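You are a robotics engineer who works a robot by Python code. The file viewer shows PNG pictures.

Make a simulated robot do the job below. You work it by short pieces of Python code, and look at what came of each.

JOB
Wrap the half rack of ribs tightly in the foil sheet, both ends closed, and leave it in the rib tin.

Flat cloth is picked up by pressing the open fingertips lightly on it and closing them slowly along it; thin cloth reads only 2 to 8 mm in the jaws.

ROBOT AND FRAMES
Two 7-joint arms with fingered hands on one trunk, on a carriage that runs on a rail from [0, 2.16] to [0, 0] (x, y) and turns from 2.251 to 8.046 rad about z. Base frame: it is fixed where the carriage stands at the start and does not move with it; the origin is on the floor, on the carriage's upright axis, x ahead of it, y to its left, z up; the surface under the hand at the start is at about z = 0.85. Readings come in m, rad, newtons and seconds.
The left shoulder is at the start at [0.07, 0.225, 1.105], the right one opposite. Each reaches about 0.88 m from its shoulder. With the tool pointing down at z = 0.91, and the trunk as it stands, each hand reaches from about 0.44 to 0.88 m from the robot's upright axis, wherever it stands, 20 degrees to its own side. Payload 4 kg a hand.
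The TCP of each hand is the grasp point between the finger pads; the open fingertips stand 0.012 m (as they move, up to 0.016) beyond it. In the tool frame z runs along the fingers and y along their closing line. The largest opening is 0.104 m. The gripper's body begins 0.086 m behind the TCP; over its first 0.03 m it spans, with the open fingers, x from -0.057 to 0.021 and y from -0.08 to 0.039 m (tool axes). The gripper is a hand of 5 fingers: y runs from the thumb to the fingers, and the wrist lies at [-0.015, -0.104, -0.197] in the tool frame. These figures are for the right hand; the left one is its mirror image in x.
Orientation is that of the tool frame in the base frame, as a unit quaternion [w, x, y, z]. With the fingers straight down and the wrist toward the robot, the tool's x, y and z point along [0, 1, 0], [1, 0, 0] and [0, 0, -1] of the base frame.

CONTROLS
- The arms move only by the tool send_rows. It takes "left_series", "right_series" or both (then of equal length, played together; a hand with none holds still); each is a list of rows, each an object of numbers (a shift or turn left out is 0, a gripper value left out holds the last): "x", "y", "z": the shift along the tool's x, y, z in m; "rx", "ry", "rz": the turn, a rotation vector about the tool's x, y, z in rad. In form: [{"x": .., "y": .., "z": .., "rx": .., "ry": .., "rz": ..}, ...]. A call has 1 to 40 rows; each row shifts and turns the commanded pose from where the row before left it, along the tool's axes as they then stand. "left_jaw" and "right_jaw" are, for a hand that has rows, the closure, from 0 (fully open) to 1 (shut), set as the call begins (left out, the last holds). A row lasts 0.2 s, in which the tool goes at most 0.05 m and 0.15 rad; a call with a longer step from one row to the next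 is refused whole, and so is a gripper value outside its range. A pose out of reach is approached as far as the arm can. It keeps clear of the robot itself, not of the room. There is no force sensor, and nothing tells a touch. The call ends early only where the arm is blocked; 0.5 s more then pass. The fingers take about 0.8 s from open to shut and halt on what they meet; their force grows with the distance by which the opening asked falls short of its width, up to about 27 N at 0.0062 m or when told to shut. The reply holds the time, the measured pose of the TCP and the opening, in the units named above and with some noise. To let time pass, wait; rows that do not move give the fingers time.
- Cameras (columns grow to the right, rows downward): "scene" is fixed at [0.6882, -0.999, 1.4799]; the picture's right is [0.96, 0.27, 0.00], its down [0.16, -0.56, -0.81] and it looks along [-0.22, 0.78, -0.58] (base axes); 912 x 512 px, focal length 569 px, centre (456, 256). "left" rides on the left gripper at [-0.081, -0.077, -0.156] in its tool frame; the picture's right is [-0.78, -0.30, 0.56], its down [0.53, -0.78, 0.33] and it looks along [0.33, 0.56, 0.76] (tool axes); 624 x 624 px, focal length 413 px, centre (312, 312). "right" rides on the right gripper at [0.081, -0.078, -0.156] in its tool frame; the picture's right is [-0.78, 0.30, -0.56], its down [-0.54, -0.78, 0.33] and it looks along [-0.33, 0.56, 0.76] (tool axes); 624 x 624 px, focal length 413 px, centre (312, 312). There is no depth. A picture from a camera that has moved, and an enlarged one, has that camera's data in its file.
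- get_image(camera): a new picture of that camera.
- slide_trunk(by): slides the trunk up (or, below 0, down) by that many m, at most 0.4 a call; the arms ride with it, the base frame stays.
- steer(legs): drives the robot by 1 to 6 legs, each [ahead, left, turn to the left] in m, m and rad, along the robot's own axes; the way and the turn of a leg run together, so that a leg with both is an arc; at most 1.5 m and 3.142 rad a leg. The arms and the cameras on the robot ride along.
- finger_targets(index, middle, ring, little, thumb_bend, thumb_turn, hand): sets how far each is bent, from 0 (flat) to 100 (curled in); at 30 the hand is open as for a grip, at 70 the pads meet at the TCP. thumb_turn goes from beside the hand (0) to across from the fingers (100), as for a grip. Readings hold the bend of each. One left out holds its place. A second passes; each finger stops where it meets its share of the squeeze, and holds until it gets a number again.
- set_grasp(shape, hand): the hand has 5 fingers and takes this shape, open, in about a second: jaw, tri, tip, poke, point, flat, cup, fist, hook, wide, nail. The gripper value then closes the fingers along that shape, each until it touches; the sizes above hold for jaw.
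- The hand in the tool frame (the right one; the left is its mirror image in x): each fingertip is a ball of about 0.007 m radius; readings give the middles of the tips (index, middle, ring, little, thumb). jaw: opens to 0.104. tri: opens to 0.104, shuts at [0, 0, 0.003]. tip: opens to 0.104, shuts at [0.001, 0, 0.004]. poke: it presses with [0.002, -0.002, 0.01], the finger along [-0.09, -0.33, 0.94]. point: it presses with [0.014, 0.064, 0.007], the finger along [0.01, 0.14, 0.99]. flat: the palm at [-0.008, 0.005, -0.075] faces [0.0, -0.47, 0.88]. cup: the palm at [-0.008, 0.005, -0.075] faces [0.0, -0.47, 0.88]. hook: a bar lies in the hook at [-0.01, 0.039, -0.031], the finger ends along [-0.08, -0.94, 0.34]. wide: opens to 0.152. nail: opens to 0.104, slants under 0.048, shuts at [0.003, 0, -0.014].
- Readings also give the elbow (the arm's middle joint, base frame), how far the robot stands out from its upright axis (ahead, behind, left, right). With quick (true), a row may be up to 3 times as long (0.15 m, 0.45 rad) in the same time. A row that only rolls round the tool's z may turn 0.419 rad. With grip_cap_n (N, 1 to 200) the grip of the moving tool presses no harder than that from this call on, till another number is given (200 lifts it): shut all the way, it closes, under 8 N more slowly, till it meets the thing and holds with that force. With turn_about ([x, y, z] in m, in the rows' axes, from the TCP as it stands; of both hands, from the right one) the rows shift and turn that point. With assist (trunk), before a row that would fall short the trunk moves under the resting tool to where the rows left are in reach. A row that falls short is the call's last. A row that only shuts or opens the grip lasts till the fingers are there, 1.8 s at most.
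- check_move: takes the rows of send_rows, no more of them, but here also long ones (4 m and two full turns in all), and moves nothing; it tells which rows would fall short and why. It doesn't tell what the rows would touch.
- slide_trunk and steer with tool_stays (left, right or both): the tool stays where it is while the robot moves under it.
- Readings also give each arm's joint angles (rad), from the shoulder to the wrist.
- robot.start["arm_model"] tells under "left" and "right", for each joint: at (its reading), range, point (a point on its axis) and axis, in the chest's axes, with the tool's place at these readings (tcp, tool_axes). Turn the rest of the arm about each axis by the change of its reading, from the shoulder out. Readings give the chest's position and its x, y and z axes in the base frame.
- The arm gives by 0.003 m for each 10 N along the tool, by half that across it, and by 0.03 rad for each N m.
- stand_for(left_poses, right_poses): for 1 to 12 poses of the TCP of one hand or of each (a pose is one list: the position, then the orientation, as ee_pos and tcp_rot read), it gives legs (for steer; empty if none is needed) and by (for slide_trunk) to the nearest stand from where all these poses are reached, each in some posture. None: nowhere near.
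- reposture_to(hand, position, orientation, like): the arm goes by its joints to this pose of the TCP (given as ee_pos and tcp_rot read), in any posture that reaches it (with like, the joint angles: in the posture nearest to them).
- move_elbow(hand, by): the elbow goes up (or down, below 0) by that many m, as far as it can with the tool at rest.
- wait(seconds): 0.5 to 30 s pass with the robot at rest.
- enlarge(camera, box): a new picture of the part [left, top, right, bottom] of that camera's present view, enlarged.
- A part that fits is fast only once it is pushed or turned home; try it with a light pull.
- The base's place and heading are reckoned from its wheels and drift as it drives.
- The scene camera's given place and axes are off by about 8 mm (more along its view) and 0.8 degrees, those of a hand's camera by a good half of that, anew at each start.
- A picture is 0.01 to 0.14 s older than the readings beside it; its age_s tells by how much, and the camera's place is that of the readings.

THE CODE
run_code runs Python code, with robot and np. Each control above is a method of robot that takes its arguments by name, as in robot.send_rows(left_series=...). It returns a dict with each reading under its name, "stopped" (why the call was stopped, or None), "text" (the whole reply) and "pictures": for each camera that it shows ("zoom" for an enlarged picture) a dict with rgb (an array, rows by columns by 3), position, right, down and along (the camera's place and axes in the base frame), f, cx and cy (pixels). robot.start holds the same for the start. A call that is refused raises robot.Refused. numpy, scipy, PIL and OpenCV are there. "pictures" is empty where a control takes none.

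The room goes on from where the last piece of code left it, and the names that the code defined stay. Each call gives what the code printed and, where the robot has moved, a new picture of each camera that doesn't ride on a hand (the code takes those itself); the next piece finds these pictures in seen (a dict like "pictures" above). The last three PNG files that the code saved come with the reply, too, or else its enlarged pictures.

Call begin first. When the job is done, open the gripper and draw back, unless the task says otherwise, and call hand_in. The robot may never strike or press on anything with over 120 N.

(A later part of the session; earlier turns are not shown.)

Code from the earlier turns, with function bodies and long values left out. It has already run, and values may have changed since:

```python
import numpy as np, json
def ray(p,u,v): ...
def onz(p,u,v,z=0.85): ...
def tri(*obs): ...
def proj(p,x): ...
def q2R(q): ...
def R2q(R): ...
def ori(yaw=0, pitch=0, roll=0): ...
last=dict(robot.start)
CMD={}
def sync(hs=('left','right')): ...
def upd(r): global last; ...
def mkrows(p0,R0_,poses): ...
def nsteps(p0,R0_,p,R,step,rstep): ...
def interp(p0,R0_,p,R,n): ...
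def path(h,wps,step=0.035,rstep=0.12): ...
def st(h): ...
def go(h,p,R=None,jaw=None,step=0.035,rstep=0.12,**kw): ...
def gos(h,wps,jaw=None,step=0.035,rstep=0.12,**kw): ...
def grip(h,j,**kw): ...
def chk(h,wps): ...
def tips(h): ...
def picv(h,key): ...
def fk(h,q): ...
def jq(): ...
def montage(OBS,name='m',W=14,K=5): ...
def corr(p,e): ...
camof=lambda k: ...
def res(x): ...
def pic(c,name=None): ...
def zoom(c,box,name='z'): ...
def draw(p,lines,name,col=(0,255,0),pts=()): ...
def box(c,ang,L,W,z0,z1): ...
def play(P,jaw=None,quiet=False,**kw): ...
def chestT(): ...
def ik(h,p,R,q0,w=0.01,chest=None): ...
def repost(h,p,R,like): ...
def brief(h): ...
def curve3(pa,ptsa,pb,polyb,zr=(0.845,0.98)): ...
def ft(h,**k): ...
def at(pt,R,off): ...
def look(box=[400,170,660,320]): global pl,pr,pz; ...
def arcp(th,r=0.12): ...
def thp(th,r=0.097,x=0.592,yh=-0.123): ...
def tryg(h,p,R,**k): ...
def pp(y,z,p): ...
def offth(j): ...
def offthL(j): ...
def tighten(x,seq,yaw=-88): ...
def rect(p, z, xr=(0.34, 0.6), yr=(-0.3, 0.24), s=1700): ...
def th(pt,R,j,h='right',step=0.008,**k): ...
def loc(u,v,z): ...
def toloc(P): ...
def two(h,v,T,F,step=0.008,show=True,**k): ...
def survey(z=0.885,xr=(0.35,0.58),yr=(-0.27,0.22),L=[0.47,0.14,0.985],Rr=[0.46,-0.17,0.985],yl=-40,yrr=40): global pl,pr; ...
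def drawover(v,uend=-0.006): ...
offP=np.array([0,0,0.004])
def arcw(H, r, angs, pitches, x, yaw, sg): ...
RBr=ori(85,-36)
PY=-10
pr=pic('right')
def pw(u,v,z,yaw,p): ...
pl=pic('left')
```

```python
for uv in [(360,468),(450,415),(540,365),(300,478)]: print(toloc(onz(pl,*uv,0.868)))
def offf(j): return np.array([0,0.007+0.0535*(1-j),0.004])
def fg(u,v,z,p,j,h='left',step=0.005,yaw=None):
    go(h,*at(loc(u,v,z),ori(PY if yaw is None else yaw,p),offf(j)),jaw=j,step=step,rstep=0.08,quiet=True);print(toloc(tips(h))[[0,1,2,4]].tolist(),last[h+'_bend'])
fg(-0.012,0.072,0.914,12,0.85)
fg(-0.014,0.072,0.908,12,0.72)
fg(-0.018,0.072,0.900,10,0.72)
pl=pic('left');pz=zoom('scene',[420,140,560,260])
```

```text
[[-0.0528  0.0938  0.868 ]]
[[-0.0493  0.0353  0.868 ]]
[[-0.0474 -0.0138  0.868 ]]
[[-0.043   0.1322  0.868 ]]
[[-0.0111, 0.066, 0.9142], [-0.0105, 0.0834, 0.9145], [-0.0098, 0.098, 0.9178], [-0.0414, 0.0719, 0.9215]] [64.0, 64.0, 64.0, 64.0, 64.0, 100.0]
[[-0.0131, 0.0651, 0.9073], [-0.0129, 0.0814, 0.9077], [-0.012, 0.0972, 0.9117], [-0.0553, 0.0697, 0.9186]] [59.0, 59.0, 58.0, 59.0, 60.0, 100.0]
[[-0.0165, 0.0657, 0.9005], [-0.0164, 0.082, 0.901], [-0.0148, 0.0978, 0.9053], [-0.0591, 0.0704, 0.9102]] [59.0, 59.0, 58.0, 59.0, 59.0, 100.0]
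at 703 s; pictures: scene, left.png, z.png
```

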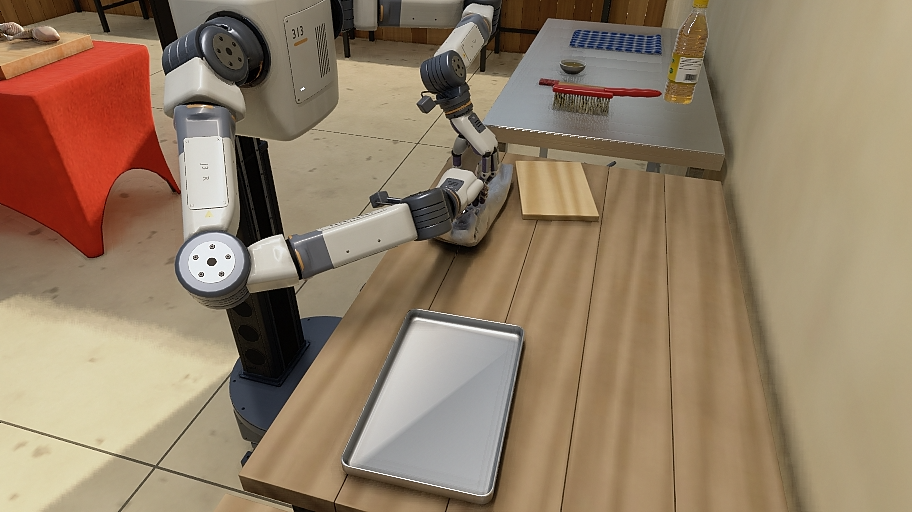

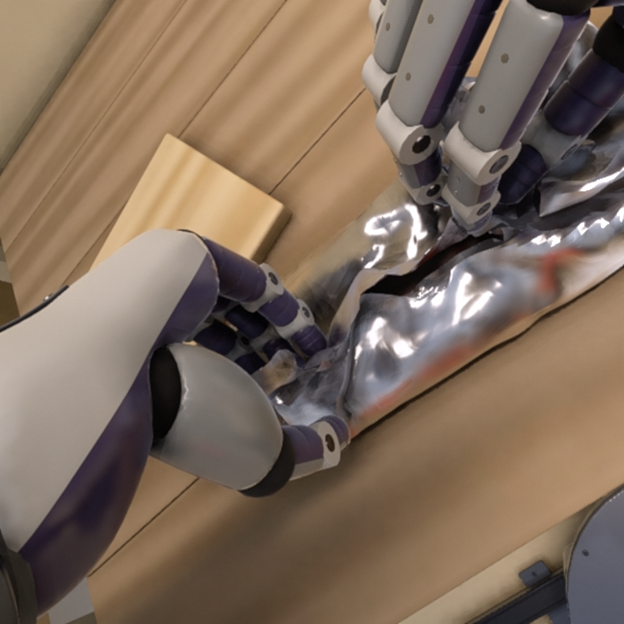

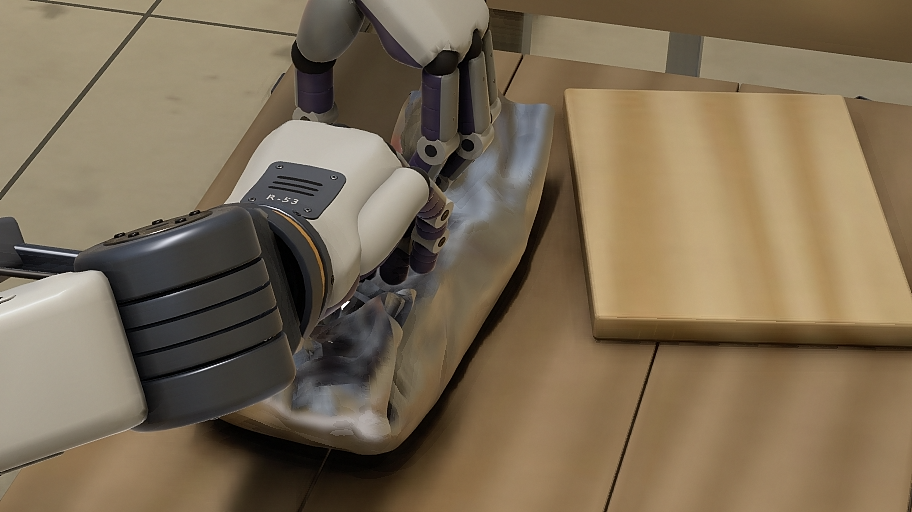

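```python
fg(-0.018,0.072,0.935,8,0.72,step=0.008)
th([0.443,-0.064,0.925],RBr,0.92,step=0.008)
pl=pic('left','l0')
go('left',CMD['left'][0]+[0.02,0.02,0.06],ori(-20,0),quiet=True)
th([0.443,-0.10,0.96],RBr,0.92,step=0.02)
survey(z=0.895,L=[0.47,0.13,1.02],Rr=[0.46,-0.15,0.99],yl=-38,yrr=38,xr=(0.36,0.60),yr=(-0.2,0.22))
```

```text
[[-0.0176, 0.0687, 0.9346], [-0.0175, 0.085, 0.9349], [-0.0161, 0.1008, 0.9392], [-0.0605, 0.0732, 0.9428]] [59.0, 59.0, 58.0, 59.0, 59.0, 100.0]
[ 0.444  -0.0634  0.9242] [67.0, 100.0] [ 0.0012  0.0016 -0.0008]
[ 0.445  -0.0993  0.9605] [67.0, 100.0] [0.0022 0.0017 0.0005]
at 710 s; pictures: scene, left.png, right.png, rect.png
```

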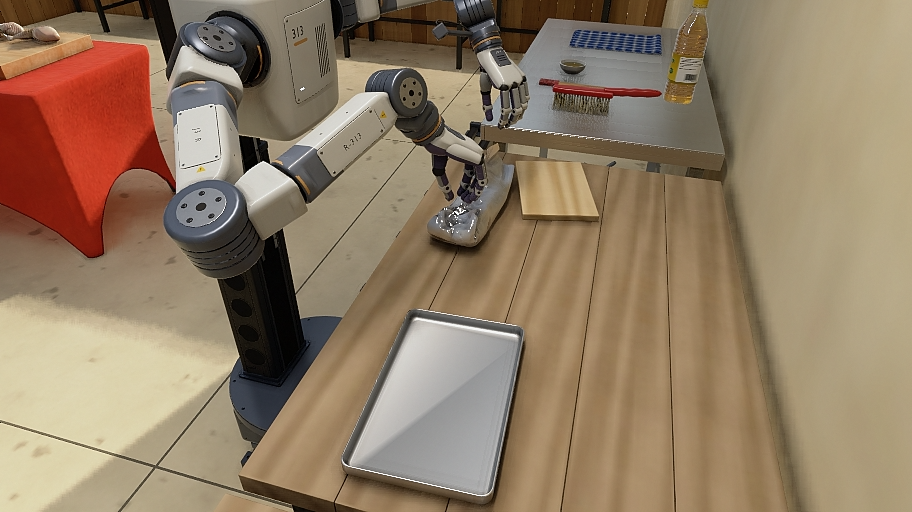

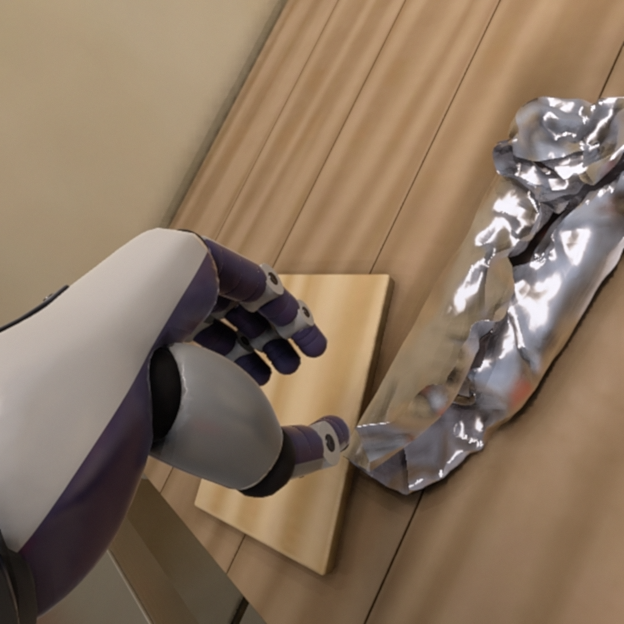

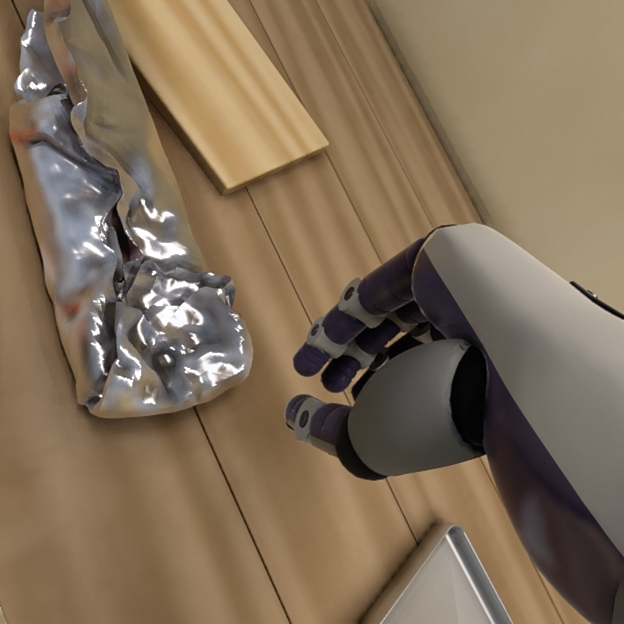

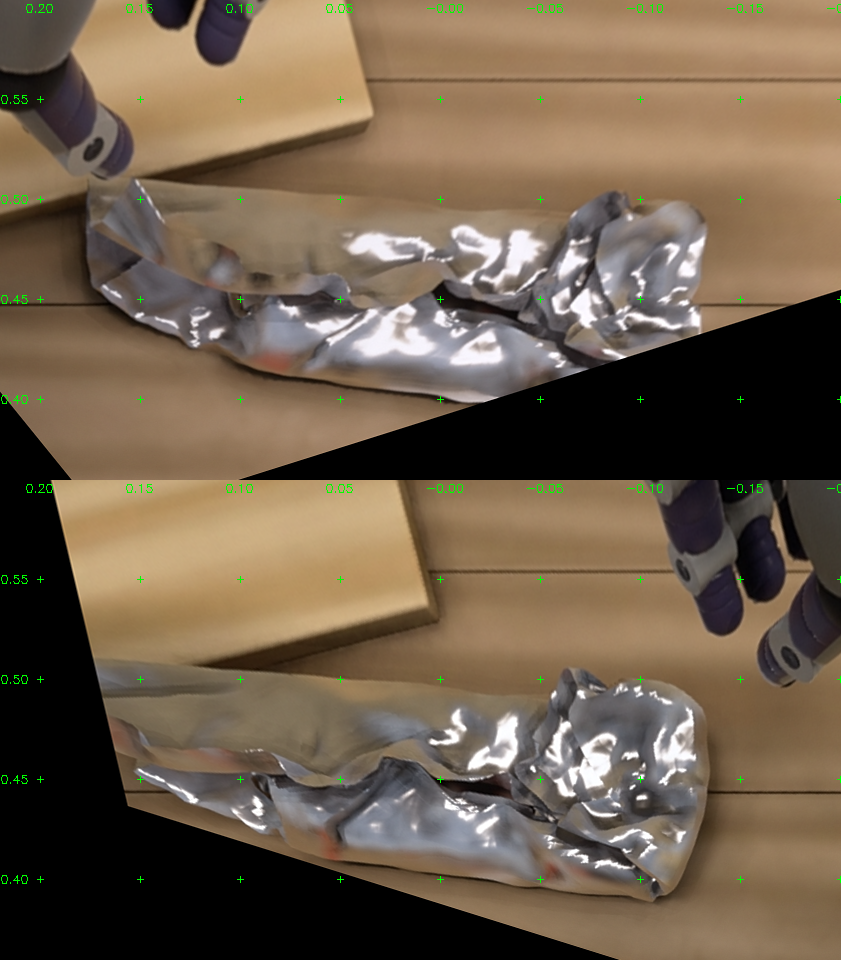

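```python
PC=np.array([0.455,-0.018]);PY=-6
go('right',[0.47,-0.24,0.99],ori(65,-10),quiet=True)
def drawoverL(v,us=(0.024,0.012,0.000),zf=0.896):
    two('left',v,(-0.064,0.925),(0.036,0.948),step=0.03,grip_cap_n=10,show=False)
    two('left',v,(-0.062,0.872),(0.036,zf),step=0.01)
    two('left',v,(-0.053,0.872),(us[0],zf))
    for u in us[1:]: two('left',v,(-0.051,0.872),(u,zf))
def releaseL(v,u,zf=0.896):
    two('left',v,(-0.058,0.879),(u,zf+0.008),step=0.004,show=False)
    two('left',v,(-0.062,0.908),(u,0.935),step=0.008,show=False)
go('left',loc(0,0.04,0.98),ori(-10,-10),quiet=True)
drawoverL(-0.018)
pl=pic('left');zr=zoom('right',[40,40,340,340],'zr')
```

```text
j0.19 p-14 [[0.0351, -0.025, 0.8935], [0.0354, -0.0076, 0.8932], [0.0356, 0.0095, 0.8967], [-0.0621, -0.0194, 0.8712]] [38.0, 37.0, 38.0, 39.0, 36.0, 98.0]
j0.38 p-17 [[0.0239, -0.0242, 0.8961], [0.0251, -0.0081, 0.8959], [0.0231, 0.0093, 0.8994], [-0.0535, -0.0189, 0.8725]] [45.0, 44.0, 45.0, 46.0, 45.0, 99.0]
j0.50 p-21 [[0.007, -0.0248, 0.8935], [0.0082, -0.0083, 0.894], [0.0031, 0.0076, 0.8957], [-0.0414, -0.0204, 0.8758]] [54.0, 53.0, 57.0, 57.0, 56.0, 100.0]
j0.60 p-25 [[0.0008, -0.0241, 0.8939], [-0.0004, -0.0075, 0.8935], [-0.0012, 0.0081, 0.8983], [-0.0513, -0.0197, 0.8714]] [54.0, 54.0, 55.0, 54.0, 53.0, 100.0]
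at 718 s; pictures: scene, left.png, zr.png
```

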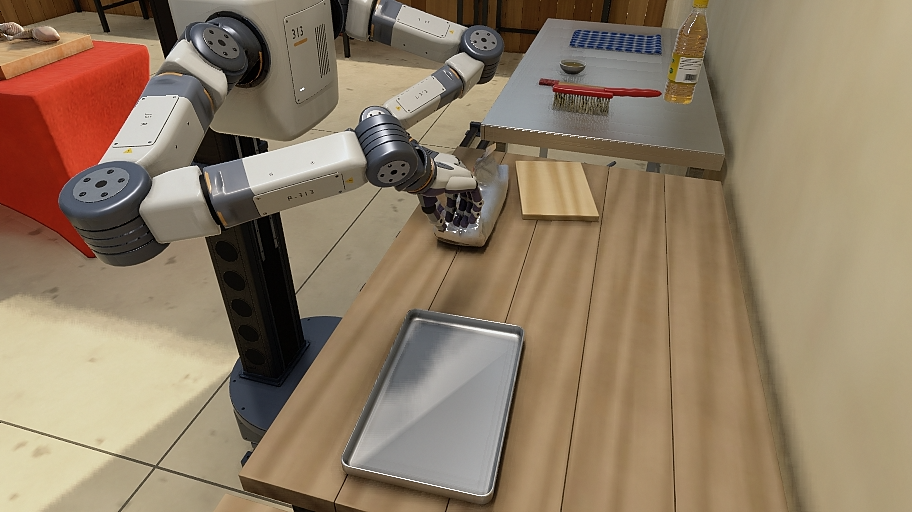

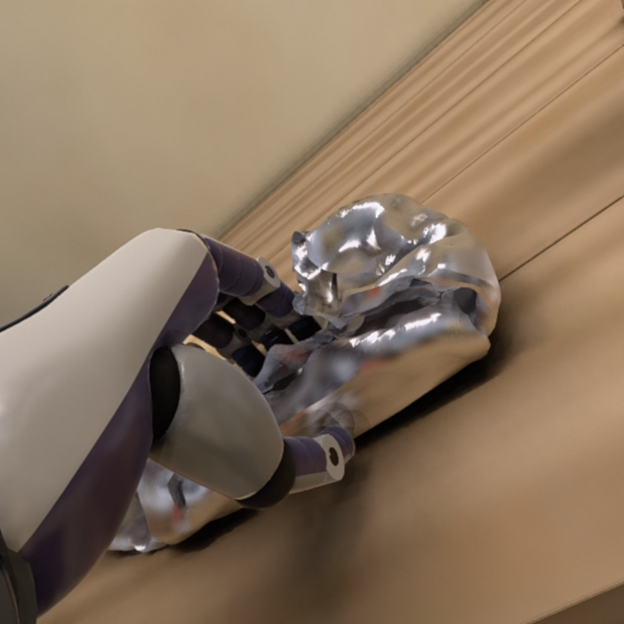

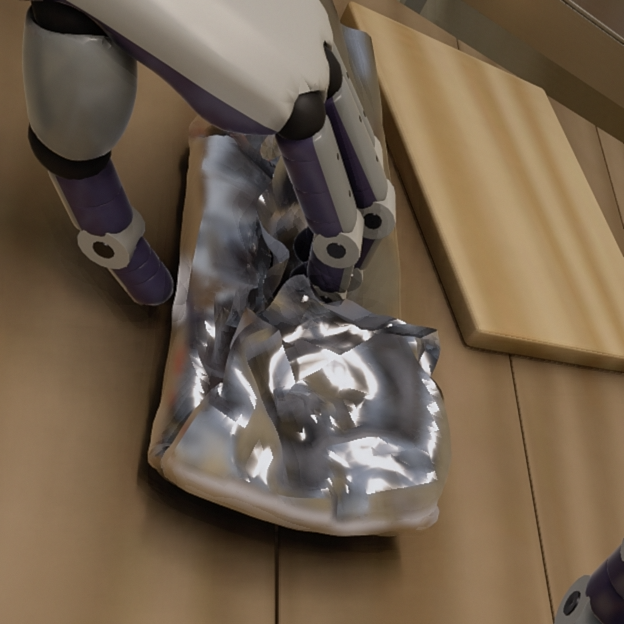

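```python
releaseL(-0.018,0.0)
pl=pic('left','l0')
go('left',loc(0,0.04,0.99),ori(-15,-10),quiet=True)
survey(z=0.895,L=[0.47,0.13,1.02],Rr=[0.46,-0.15,0.99],yl=-38,yrr=38,xr=(0.36,0.60),yr=(-0.2,0.22))
```

```text
at 723 s; pictures: scene, left.png, right.png, rect.png
```

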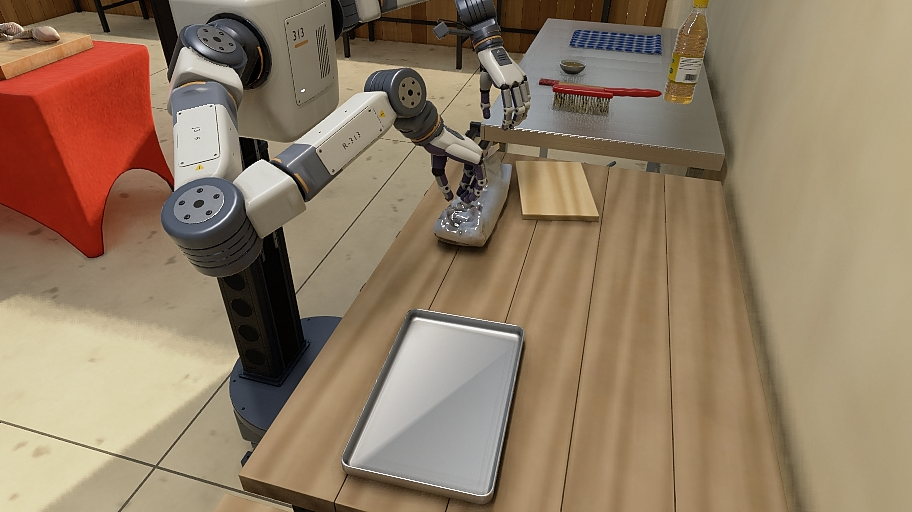

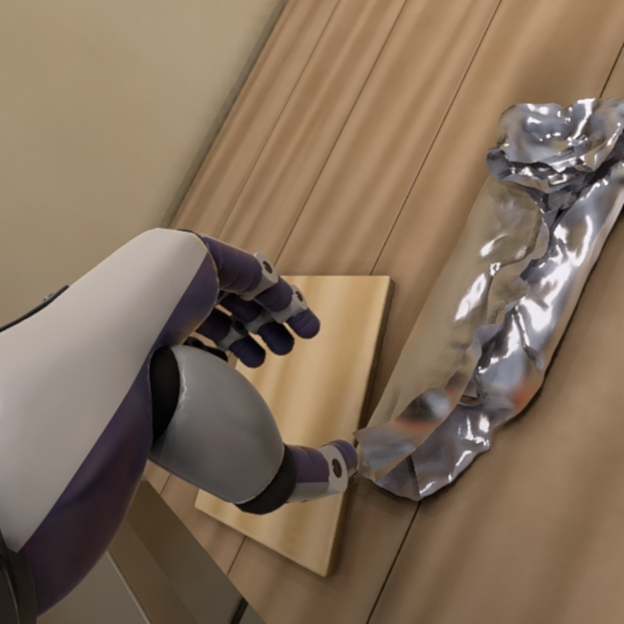

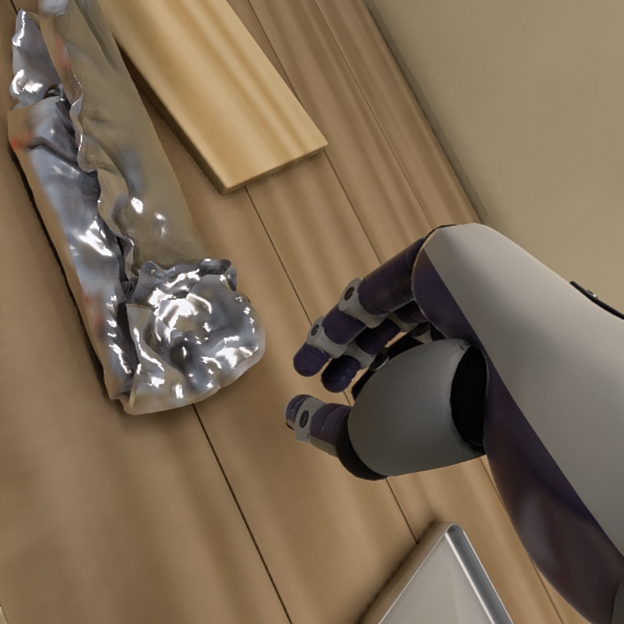

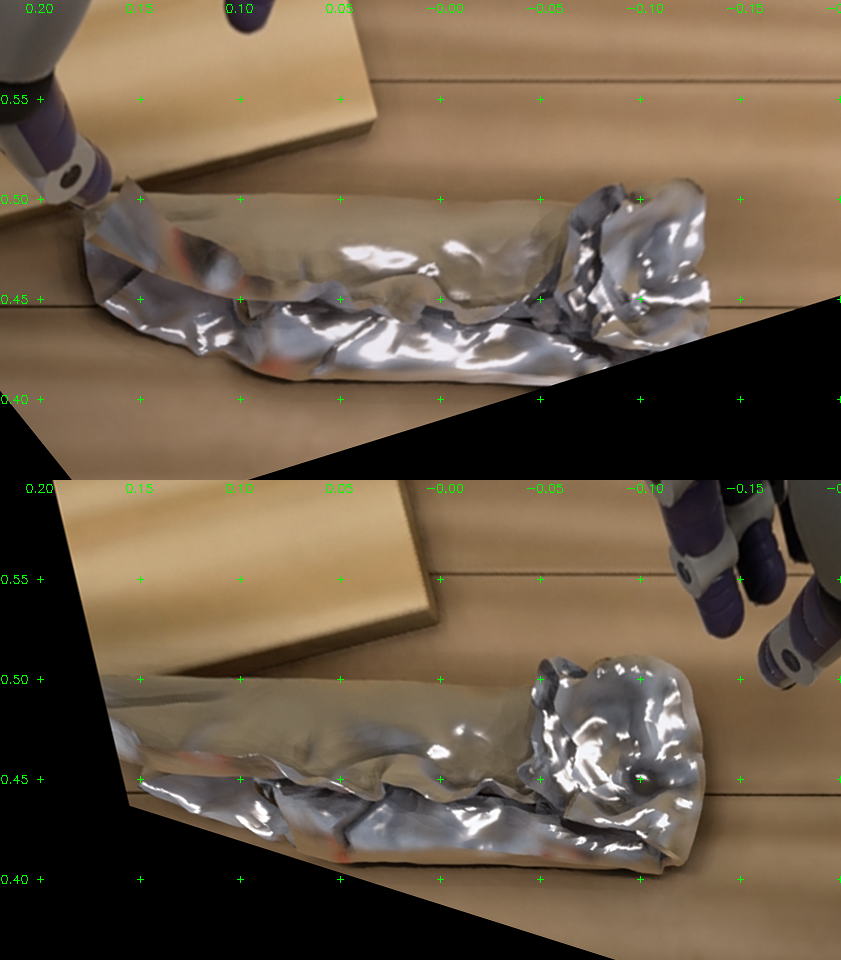

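```python
PC=np.array([0.458,-0.018]);PY=-1
go('right',[0.47,-0.20,0.99],ori(65,-10),quiet=True)
go('left',loc(0,0.05,0.98),ori(-5,-10),quiet=True)
drawoverL(0.04,us=(0.024,0.012,0.0,-0.009),zf=0.897)
pl=pic('left');zr=zoom('right',[40,40,340,340],'zr')
```

```text
j0.19 p-14 [[0.0373, 0.0325, 0.8956], [0.0364, 0.0501, 0.8956], [0.0363, 0.0671, 0.8995], [-0.0608, 0.038, 0.8713]] [37.0, 38.0, 37.0, 39.0, 38.0, 98.0]
j0.37 p-18 [[0.0242, 0.0319, 0.8963], [0.0255, 0.0481, 0.8965], [0.0229, 0.0655, 0.9005], [-0.0543, 0.0376, 0.8721]] [44.0, 43.0, 45.0, 46.0, 44.0, 99.0]
j0.50 p-22 [[0.0129, 0.0307, 0.8965], [0.0154, 0.0479, 0.8975], [0.0105, 0.0637, 0.8999], [-0.0494, 0.0371, 0.8735]] [50.0, 48.0, 51.0, 52.0, 50.0, 100.0]
j0.60 p-26 [[-0.0056, 0.031, 0.8951], [-0.001, 0.0489, 0.8964], [-0.0065, 0.0642, 0.8978], [-0.0419, 0.0369, 0.8787]] [59.0, 56.0, 59.0, 60.0, 59.0, 100.0]
j0.67 p-31 [[-0.0083, 0.0314, 0.8971], [-0.0087, 0.0492, 0.8975], [-0.0103, 0.0665, 0.8998], [-0.0519, 0.0381, 0.8722]] [57.0, 57.0, 57.0, 57.0, 58.0, 100.0]
at 732 s; pictures: scene, left.png, zr.png
```

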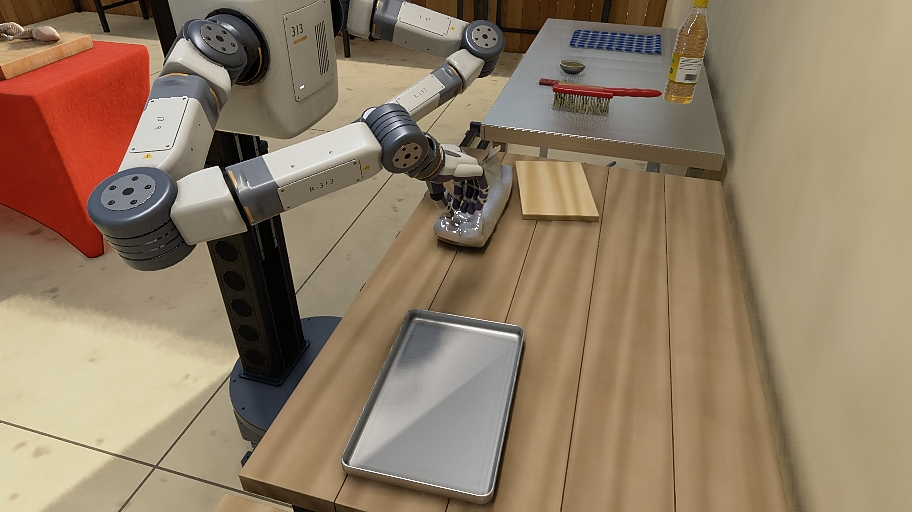

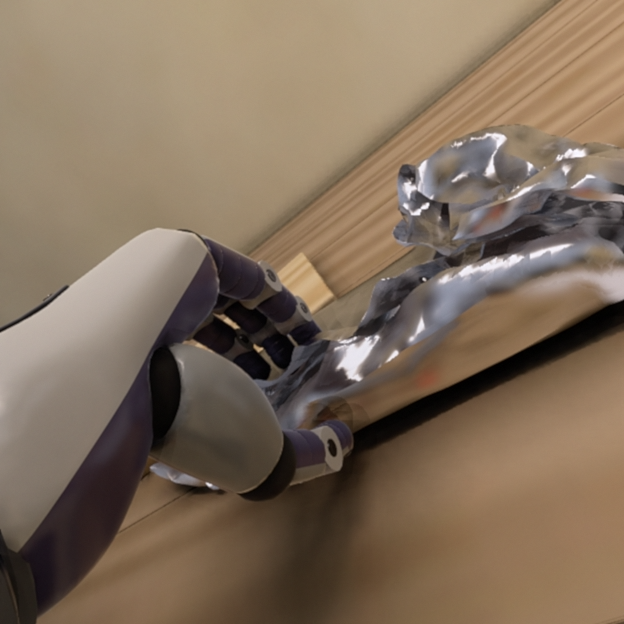

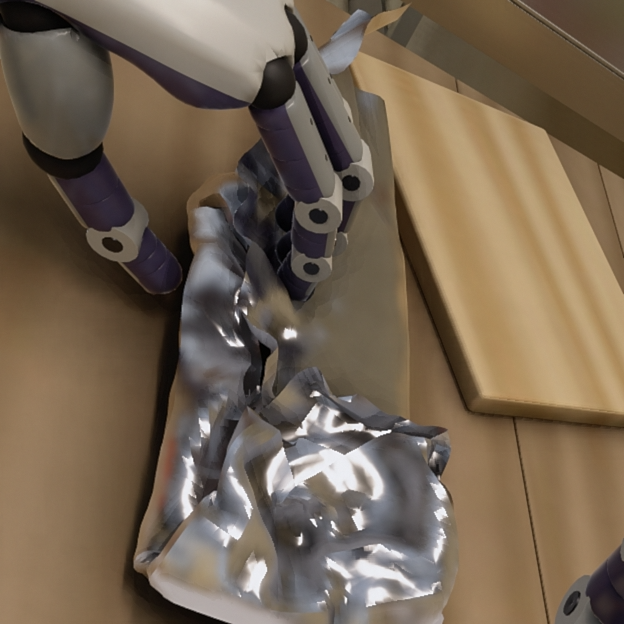

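```python
releaseL(0.04,-0.009,0.897)
go('left',loc(-0.01,0.05,1.0),ori(-10,-10),quiet=True)
survey(z=0.895,L=[0.47,0.19,1.02],Rr=[0.46,-0.10,0.99],yl=-38,yrr=45,xr=(0.36,0.60),yr=(-0.2,0.22))
```

```text
at 737 s; pictures: scene, left.png, right.png, rect.png
```

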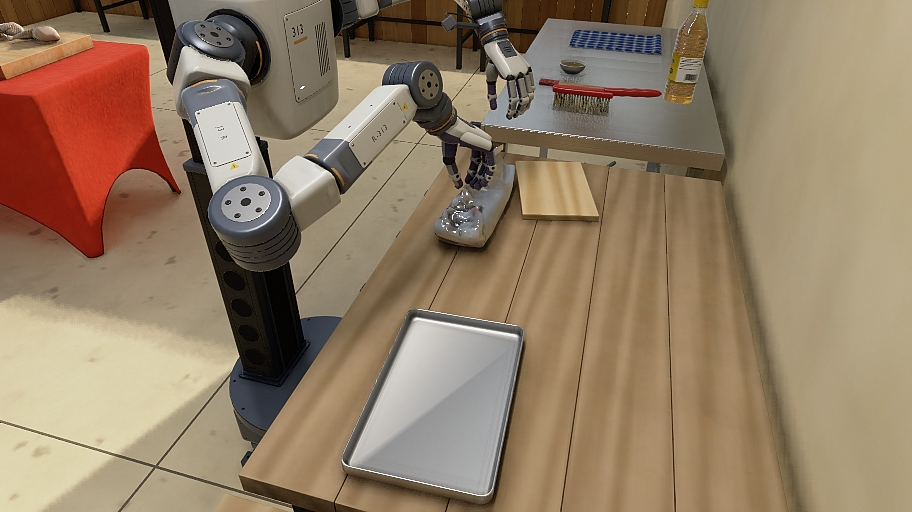

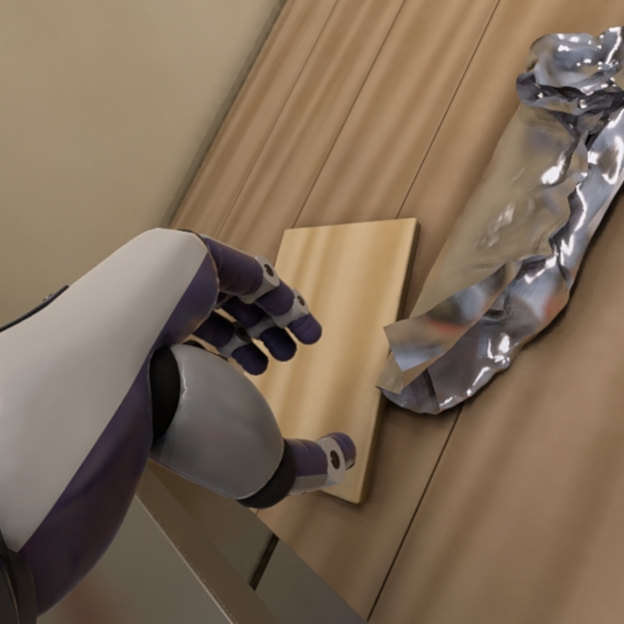

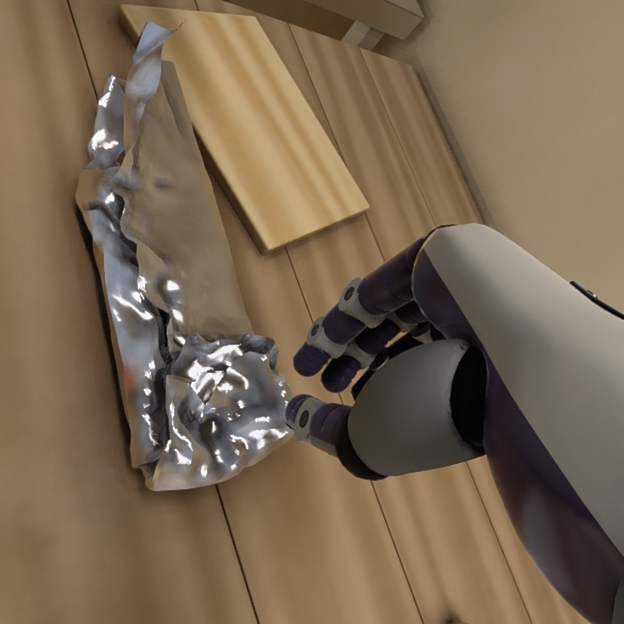

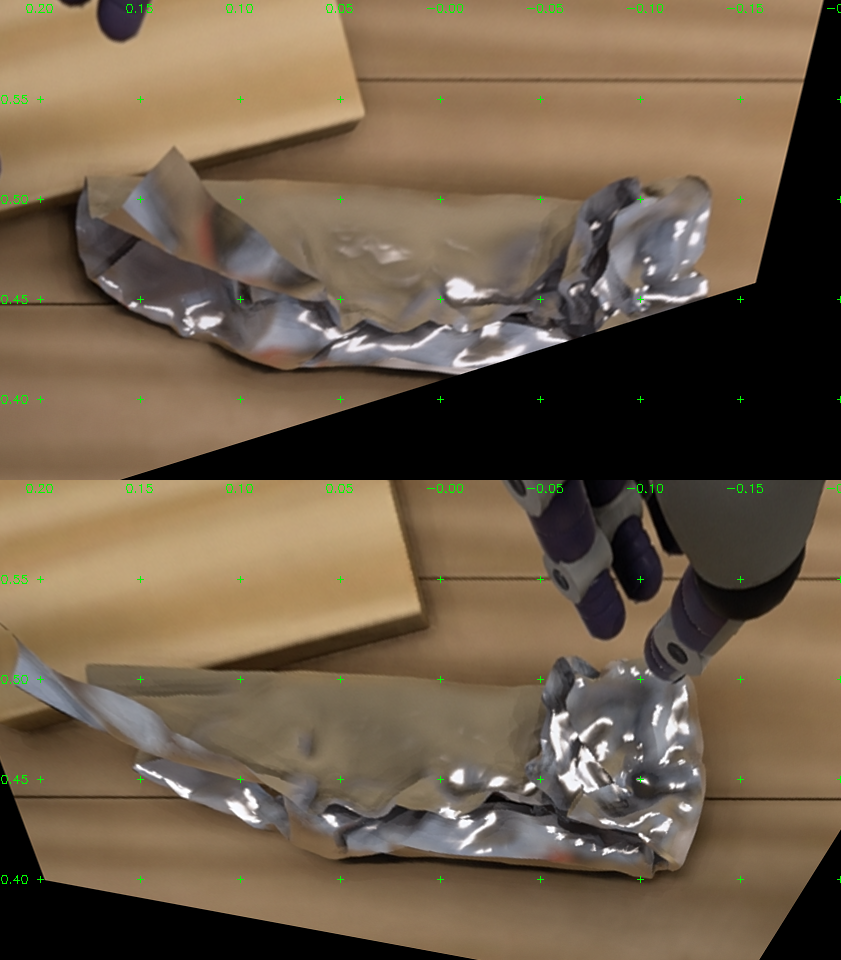

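```python
for a,b in [((383,326),(186,21)),((400,372),(149,22)),((376,386),(163,61)),((436,413),(112,76)),((520,262),(120,180))]:
    print(a,b,tri((pl,*a),(pr,*b)))
zl=zoom('left',[360,230,580,450],'zl');pz=zoom('scene',[460,130,540,200])
```

```text
(383, 326) (186, 21) (array([0.4873, 0.1418, 0.9602]), [0.0018, 0.0018])
(400, 372) (149, 22) (array([0.4761, 0.162 , 0.9367]), [0.002, 0.002])
(376, 386) (163, 61) (array([0.5051, 0.1773, 0.8962]), [0.0051, 0.0051])
(436, 413) (112, 76) (array([0.4681, 0.1758, 0.8725]), [0.0019, 0.0019])
(520, 262) (120, 180) (array([0.4423, 0.0628, 0.9048]), [0.0058, 0.0058])
at 737 s; pictures: zl.png, z.png
```

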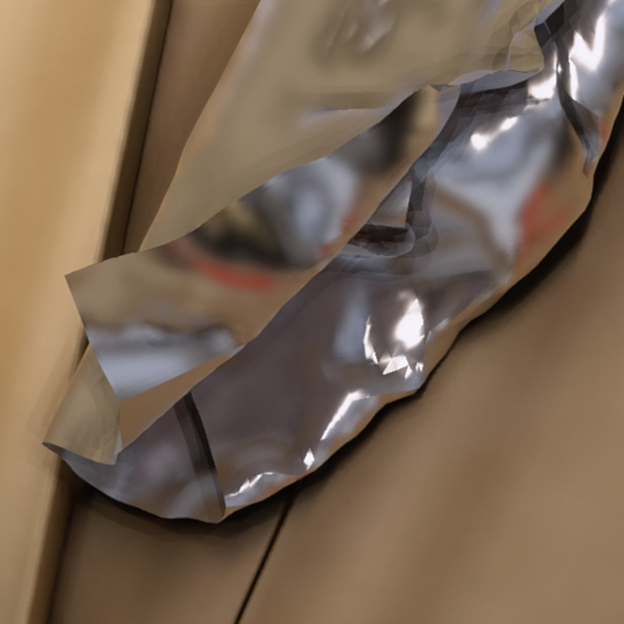

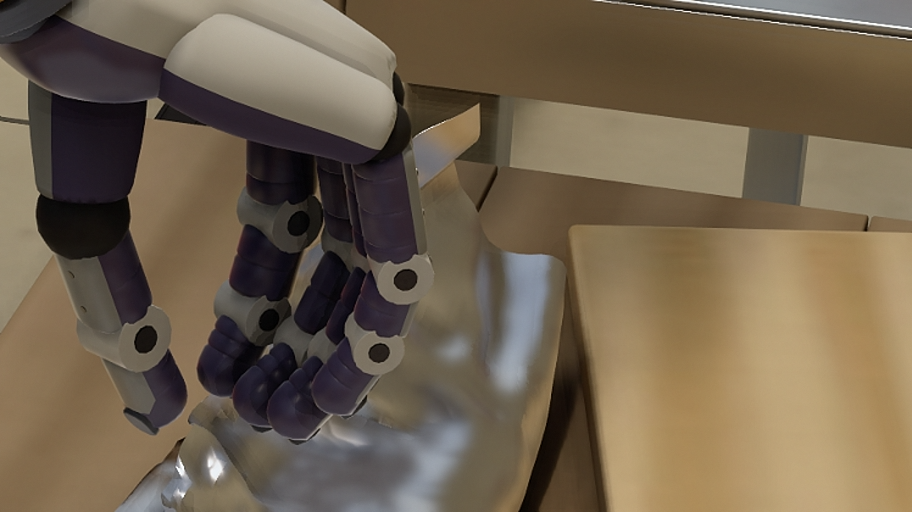

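```python
PC=np.array([0.461,-0.018]);PY=-2
RBr=ori(88,-36)
go('right',*at([0.460,0.0,0.95],RBr,offth(0.92)),quiet=True)
th([0.460,0.0,0.900],RBr,0.92,step=0.008)
go('left',[0.47,0.115,1.0],ori(-2,-20),jaw=0.0,quiet=True)
two('left',0.13,(-0.052,0.925),(0.056,0.975),step=0.03)
two('left',0.13,(-0.052,0.876),(0.056,0.926),step=0.012)
pl=pic('left');pr=pic('right')
```

```text
[0.4614 0.0007 0.899 ] [67.0, 100.0] [ 0.0015  0.0016 -0.001 ]
j0.02 p-25 [[0.056, 0.1233, 0.9739], [0.0558, 0.14, 0.9733], [0.0536, 0.1567, 0.977], [-0.0506, 0.1285, 0.9271]] [31.0, 31.0, 31.0, 32.0, 32.0, 96.0]
j0.02 p-25 [[0.0557, 0.1248, 0.9234], [0.0555, 0.1415, 0.9228], [0.0533, 0.1583, 0.9264], [-0.051, 0.1301, 0.8768]] [31.0, 31.0, 31.0, 32.0, 34.0, 97.0]
at 745 s; pictures: scene, left.png, right.png
```

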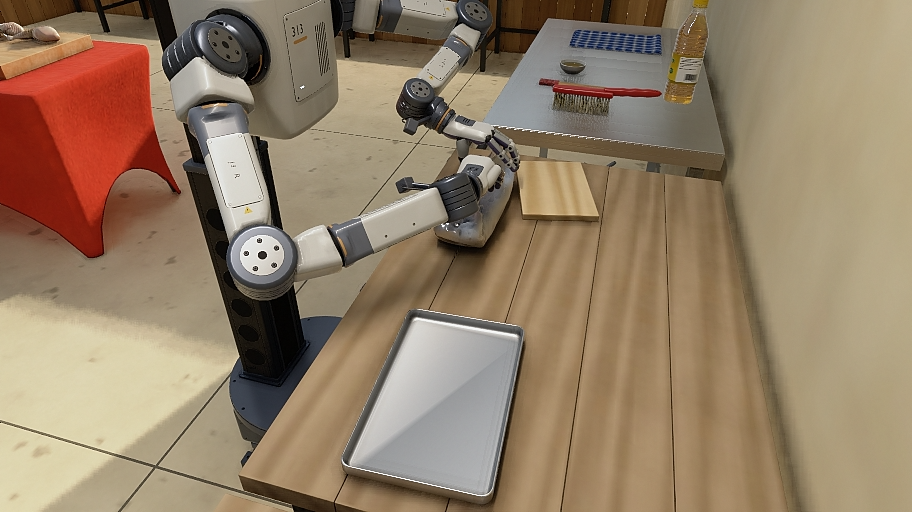

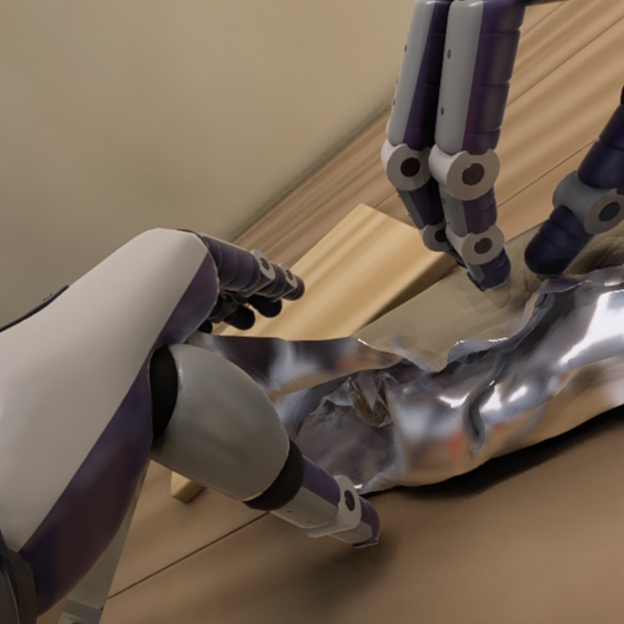

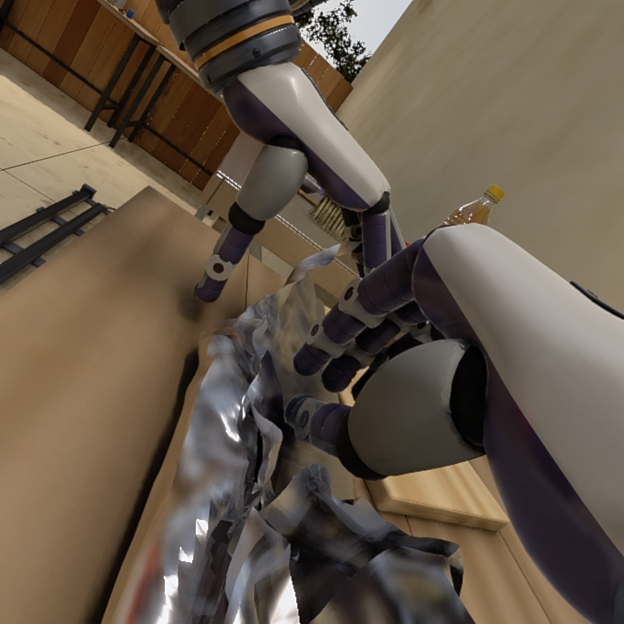

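```python
fg(0.052,0.13,0.925,0,0.3,step=0.015)
fg(0.020,0.13,0.921,4,0.3,step=0.008)
pl=pic('left','l0')
fg(-0.002,0.13,0.908,6,0.3,step=0.008)
pl=pic('left');pr=pic('right')
```

```text
[[0.051, 0.1216, 0.9264], [0.0503, 0.1384, 0.9258], [0.0513, 0.1563, 0.9301], [-0.0371, 0.1277, 0.9278]] [42.0, 42.0, 42.0, 43.0, 42.0, 99.0]
[[0.021, 0.1235, 0.9207], [0.0202, 0.1403, 0.9201], [0.0215, 0.1582, 0.9243], [-0.0668, 0.1295, 0.928]] [42.0, 42.0, 42.0, 43.0, 42.0, 99.0]
[[-0.0019, 0.1225, 0.9093], [-0.0027, 0.1393, 0.9087], [-0.0013, 0.1572, 0.9128], [-0.0894, 0.1287, 0.9196]] [42.0, 42.0, 42.0, 43.0, 42.0, 99.0]
at 749 s; pictures: scene, l0.png, left.png, right.png
```

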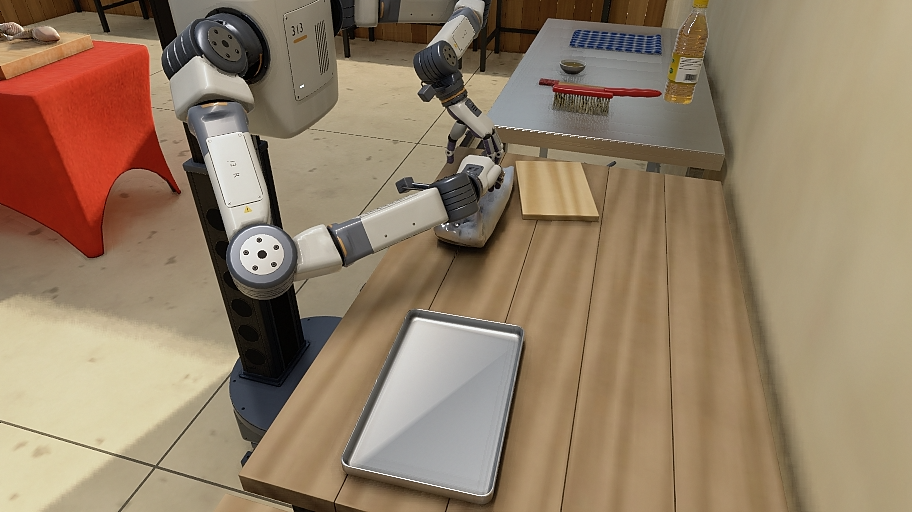

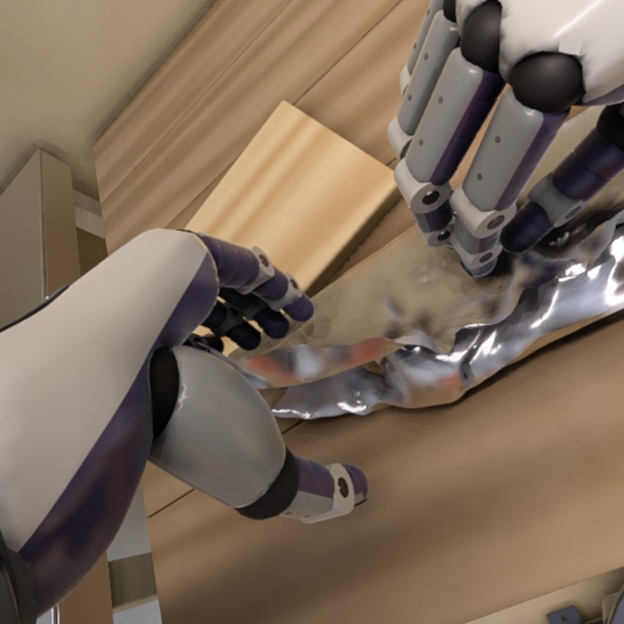

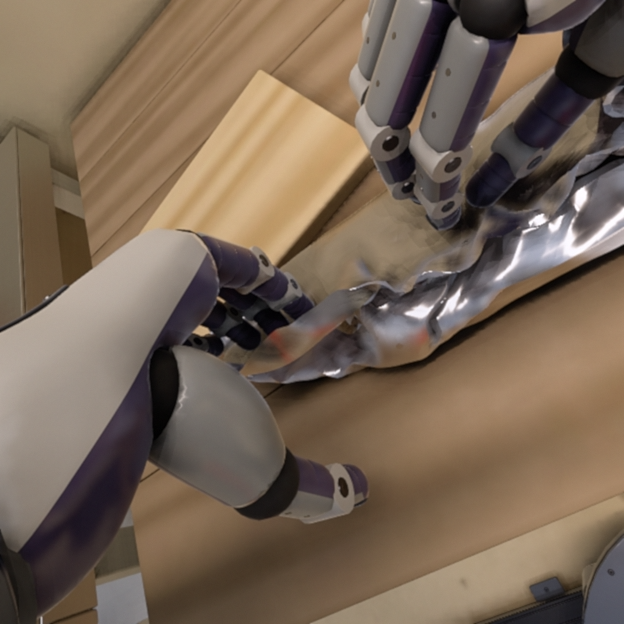

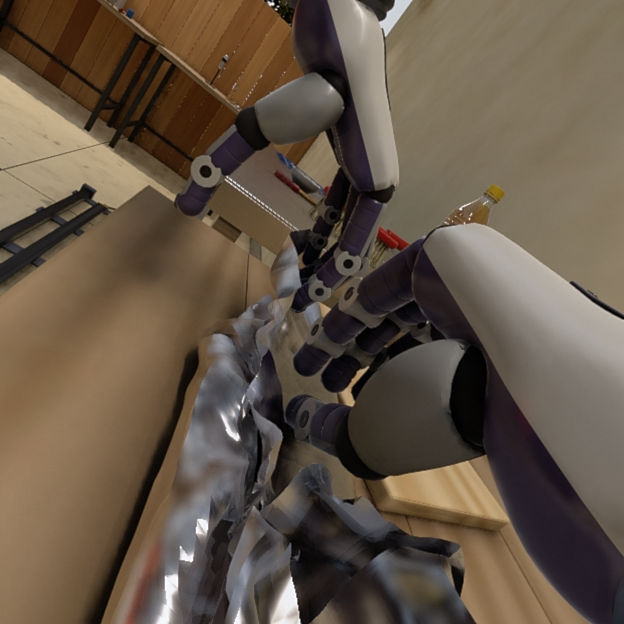

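```python
fg(-0.016,0.13,0.895,6,0.3,step=0.006)
fg(-0.022,0.13,0.880,6,0.3,step=0.006)
pl=pic('left','l0')
fg(-0.020,0.13,0.868,6,0.3,step=0.005)
fg(-0.018,0.13,0.91,6,0.3,step=0.008)
pl=pic('left');pr=pic('right')
```

```text
[[-0.0153, 0.123, 0.8967], [-0.016, 0.1398, 0.8961], [-0.0146, 0.1577, 0.9002], [-0.1028, 0.1291, 0.907]] [42.0, 42.0, 42.0, 43.0, 42.0, 99.0]
[[-0.0217, 0.1232, 0.8802], [-0.0225, 0.14, 0.8796], [-0.021, 0.1579, 0.8837], [-0.1092, 0.1294, 0.8905]] [42.0, 42.0, 42.0, 43.0, 42.0, 99.0]
[[-0.0188, 0.1212, 0.8693], [-0.0196, 0.138, 0.8687], [-0.0181, 0.1559, 0.8728], [-0.1063, 0.1276, 0.8796]] [42.0, 42.0, 42.0, 43.0, 42.0, 99.0]
[[-0.0172, 0.1241, 0.9098], [-0.018, 0.1409, 0.9092], [-0.0166, 0.1588, 0.9133], [-0.1047, 0.13, 0.9199]] [42.0, 42.0, 42.0, 43.0, 42.0, 99.0]
at 754 s; pictures: scene, l0.png, left.png, right.png
```

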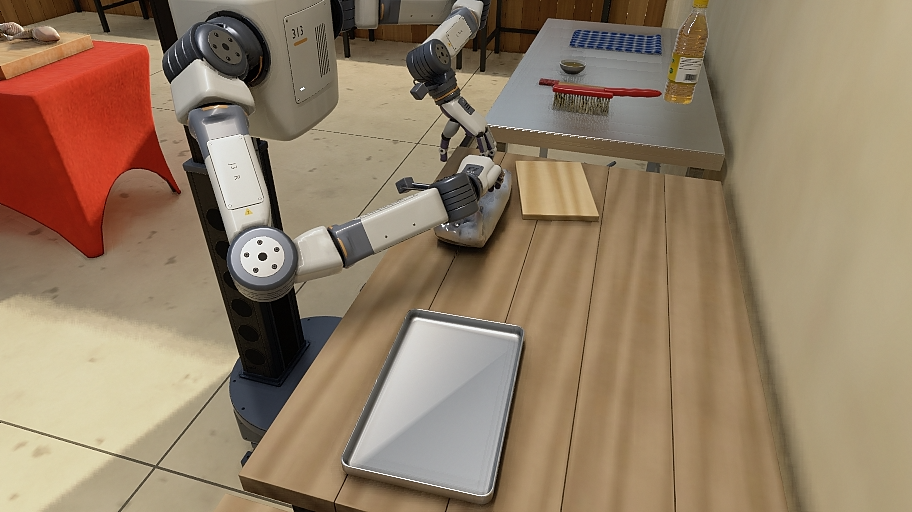

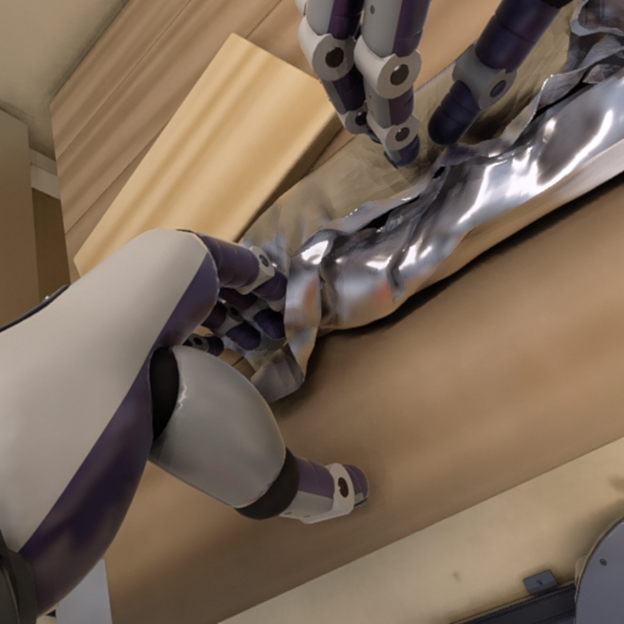

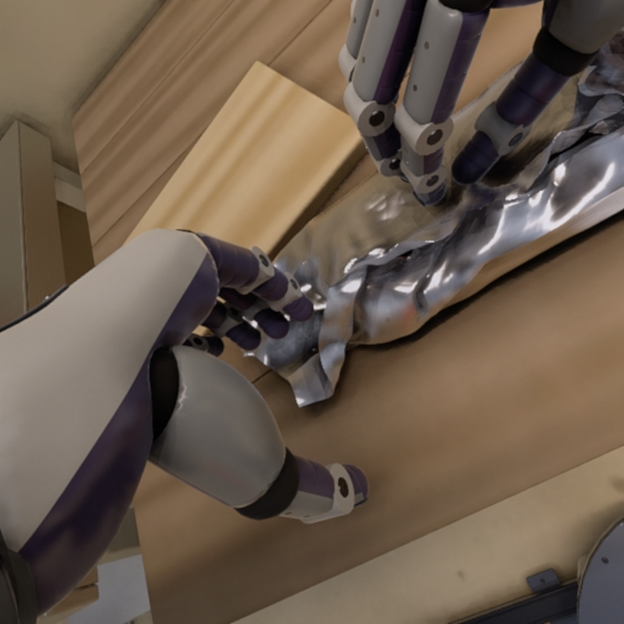

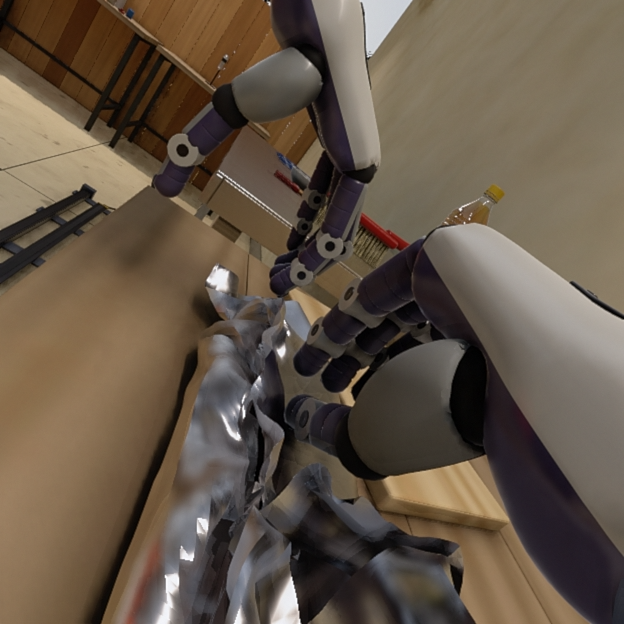

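```python
fg(0.024,0.125,0.915,4,0.3,step=0.015)
fg(0.024,0.125,0.870,4,0.3,step=0.007)
fg(0.024,0.125,0.915,4,0.3,step=0.01)
pl=pic('left','l0')
go('left',[0.45,0.14,0.97],ori(-20,0),quiet=True)
RL=ori(-88,-42)
go('left',*at([0.452,0.225,0.93],RL,offth(0.2)),jaw=0.2,quiet=True)
pl=pic('left');pz=zoom('scene',[440,130,540,215])
```

```text
[[0.0249, 0.1171, 0.9152], [0.0241, 0.1339, 0.9146], [0.0254, 0.1518, 0.9188], [-0.0629, 0.1231, 0.9229]] [42.0, 42.0, 42.0, 43.0, 42.0, 99.0]
[[0.0238, 0.1166, 0.871], [0.0231, 0.1334, 0.8704], [0.0243, 0.1513, 0.8746], [-0.064, 0.1226, 0.8785]] [42.0, 42.0, 42.0, 43.0, 42.0, 99.0]
[[0.0239, 0.1177, 0.917], [0.0234, 0.1339, 0.9166], [0.0247, 0.1518, 0.9208], [-0.0636, 0.1231, 0.9247]] [42.0, 42.0, 42.0, 43.0, 42.0, 99.0]
at 762 s; pictures: scene, l0.png, left.png, z.png
```

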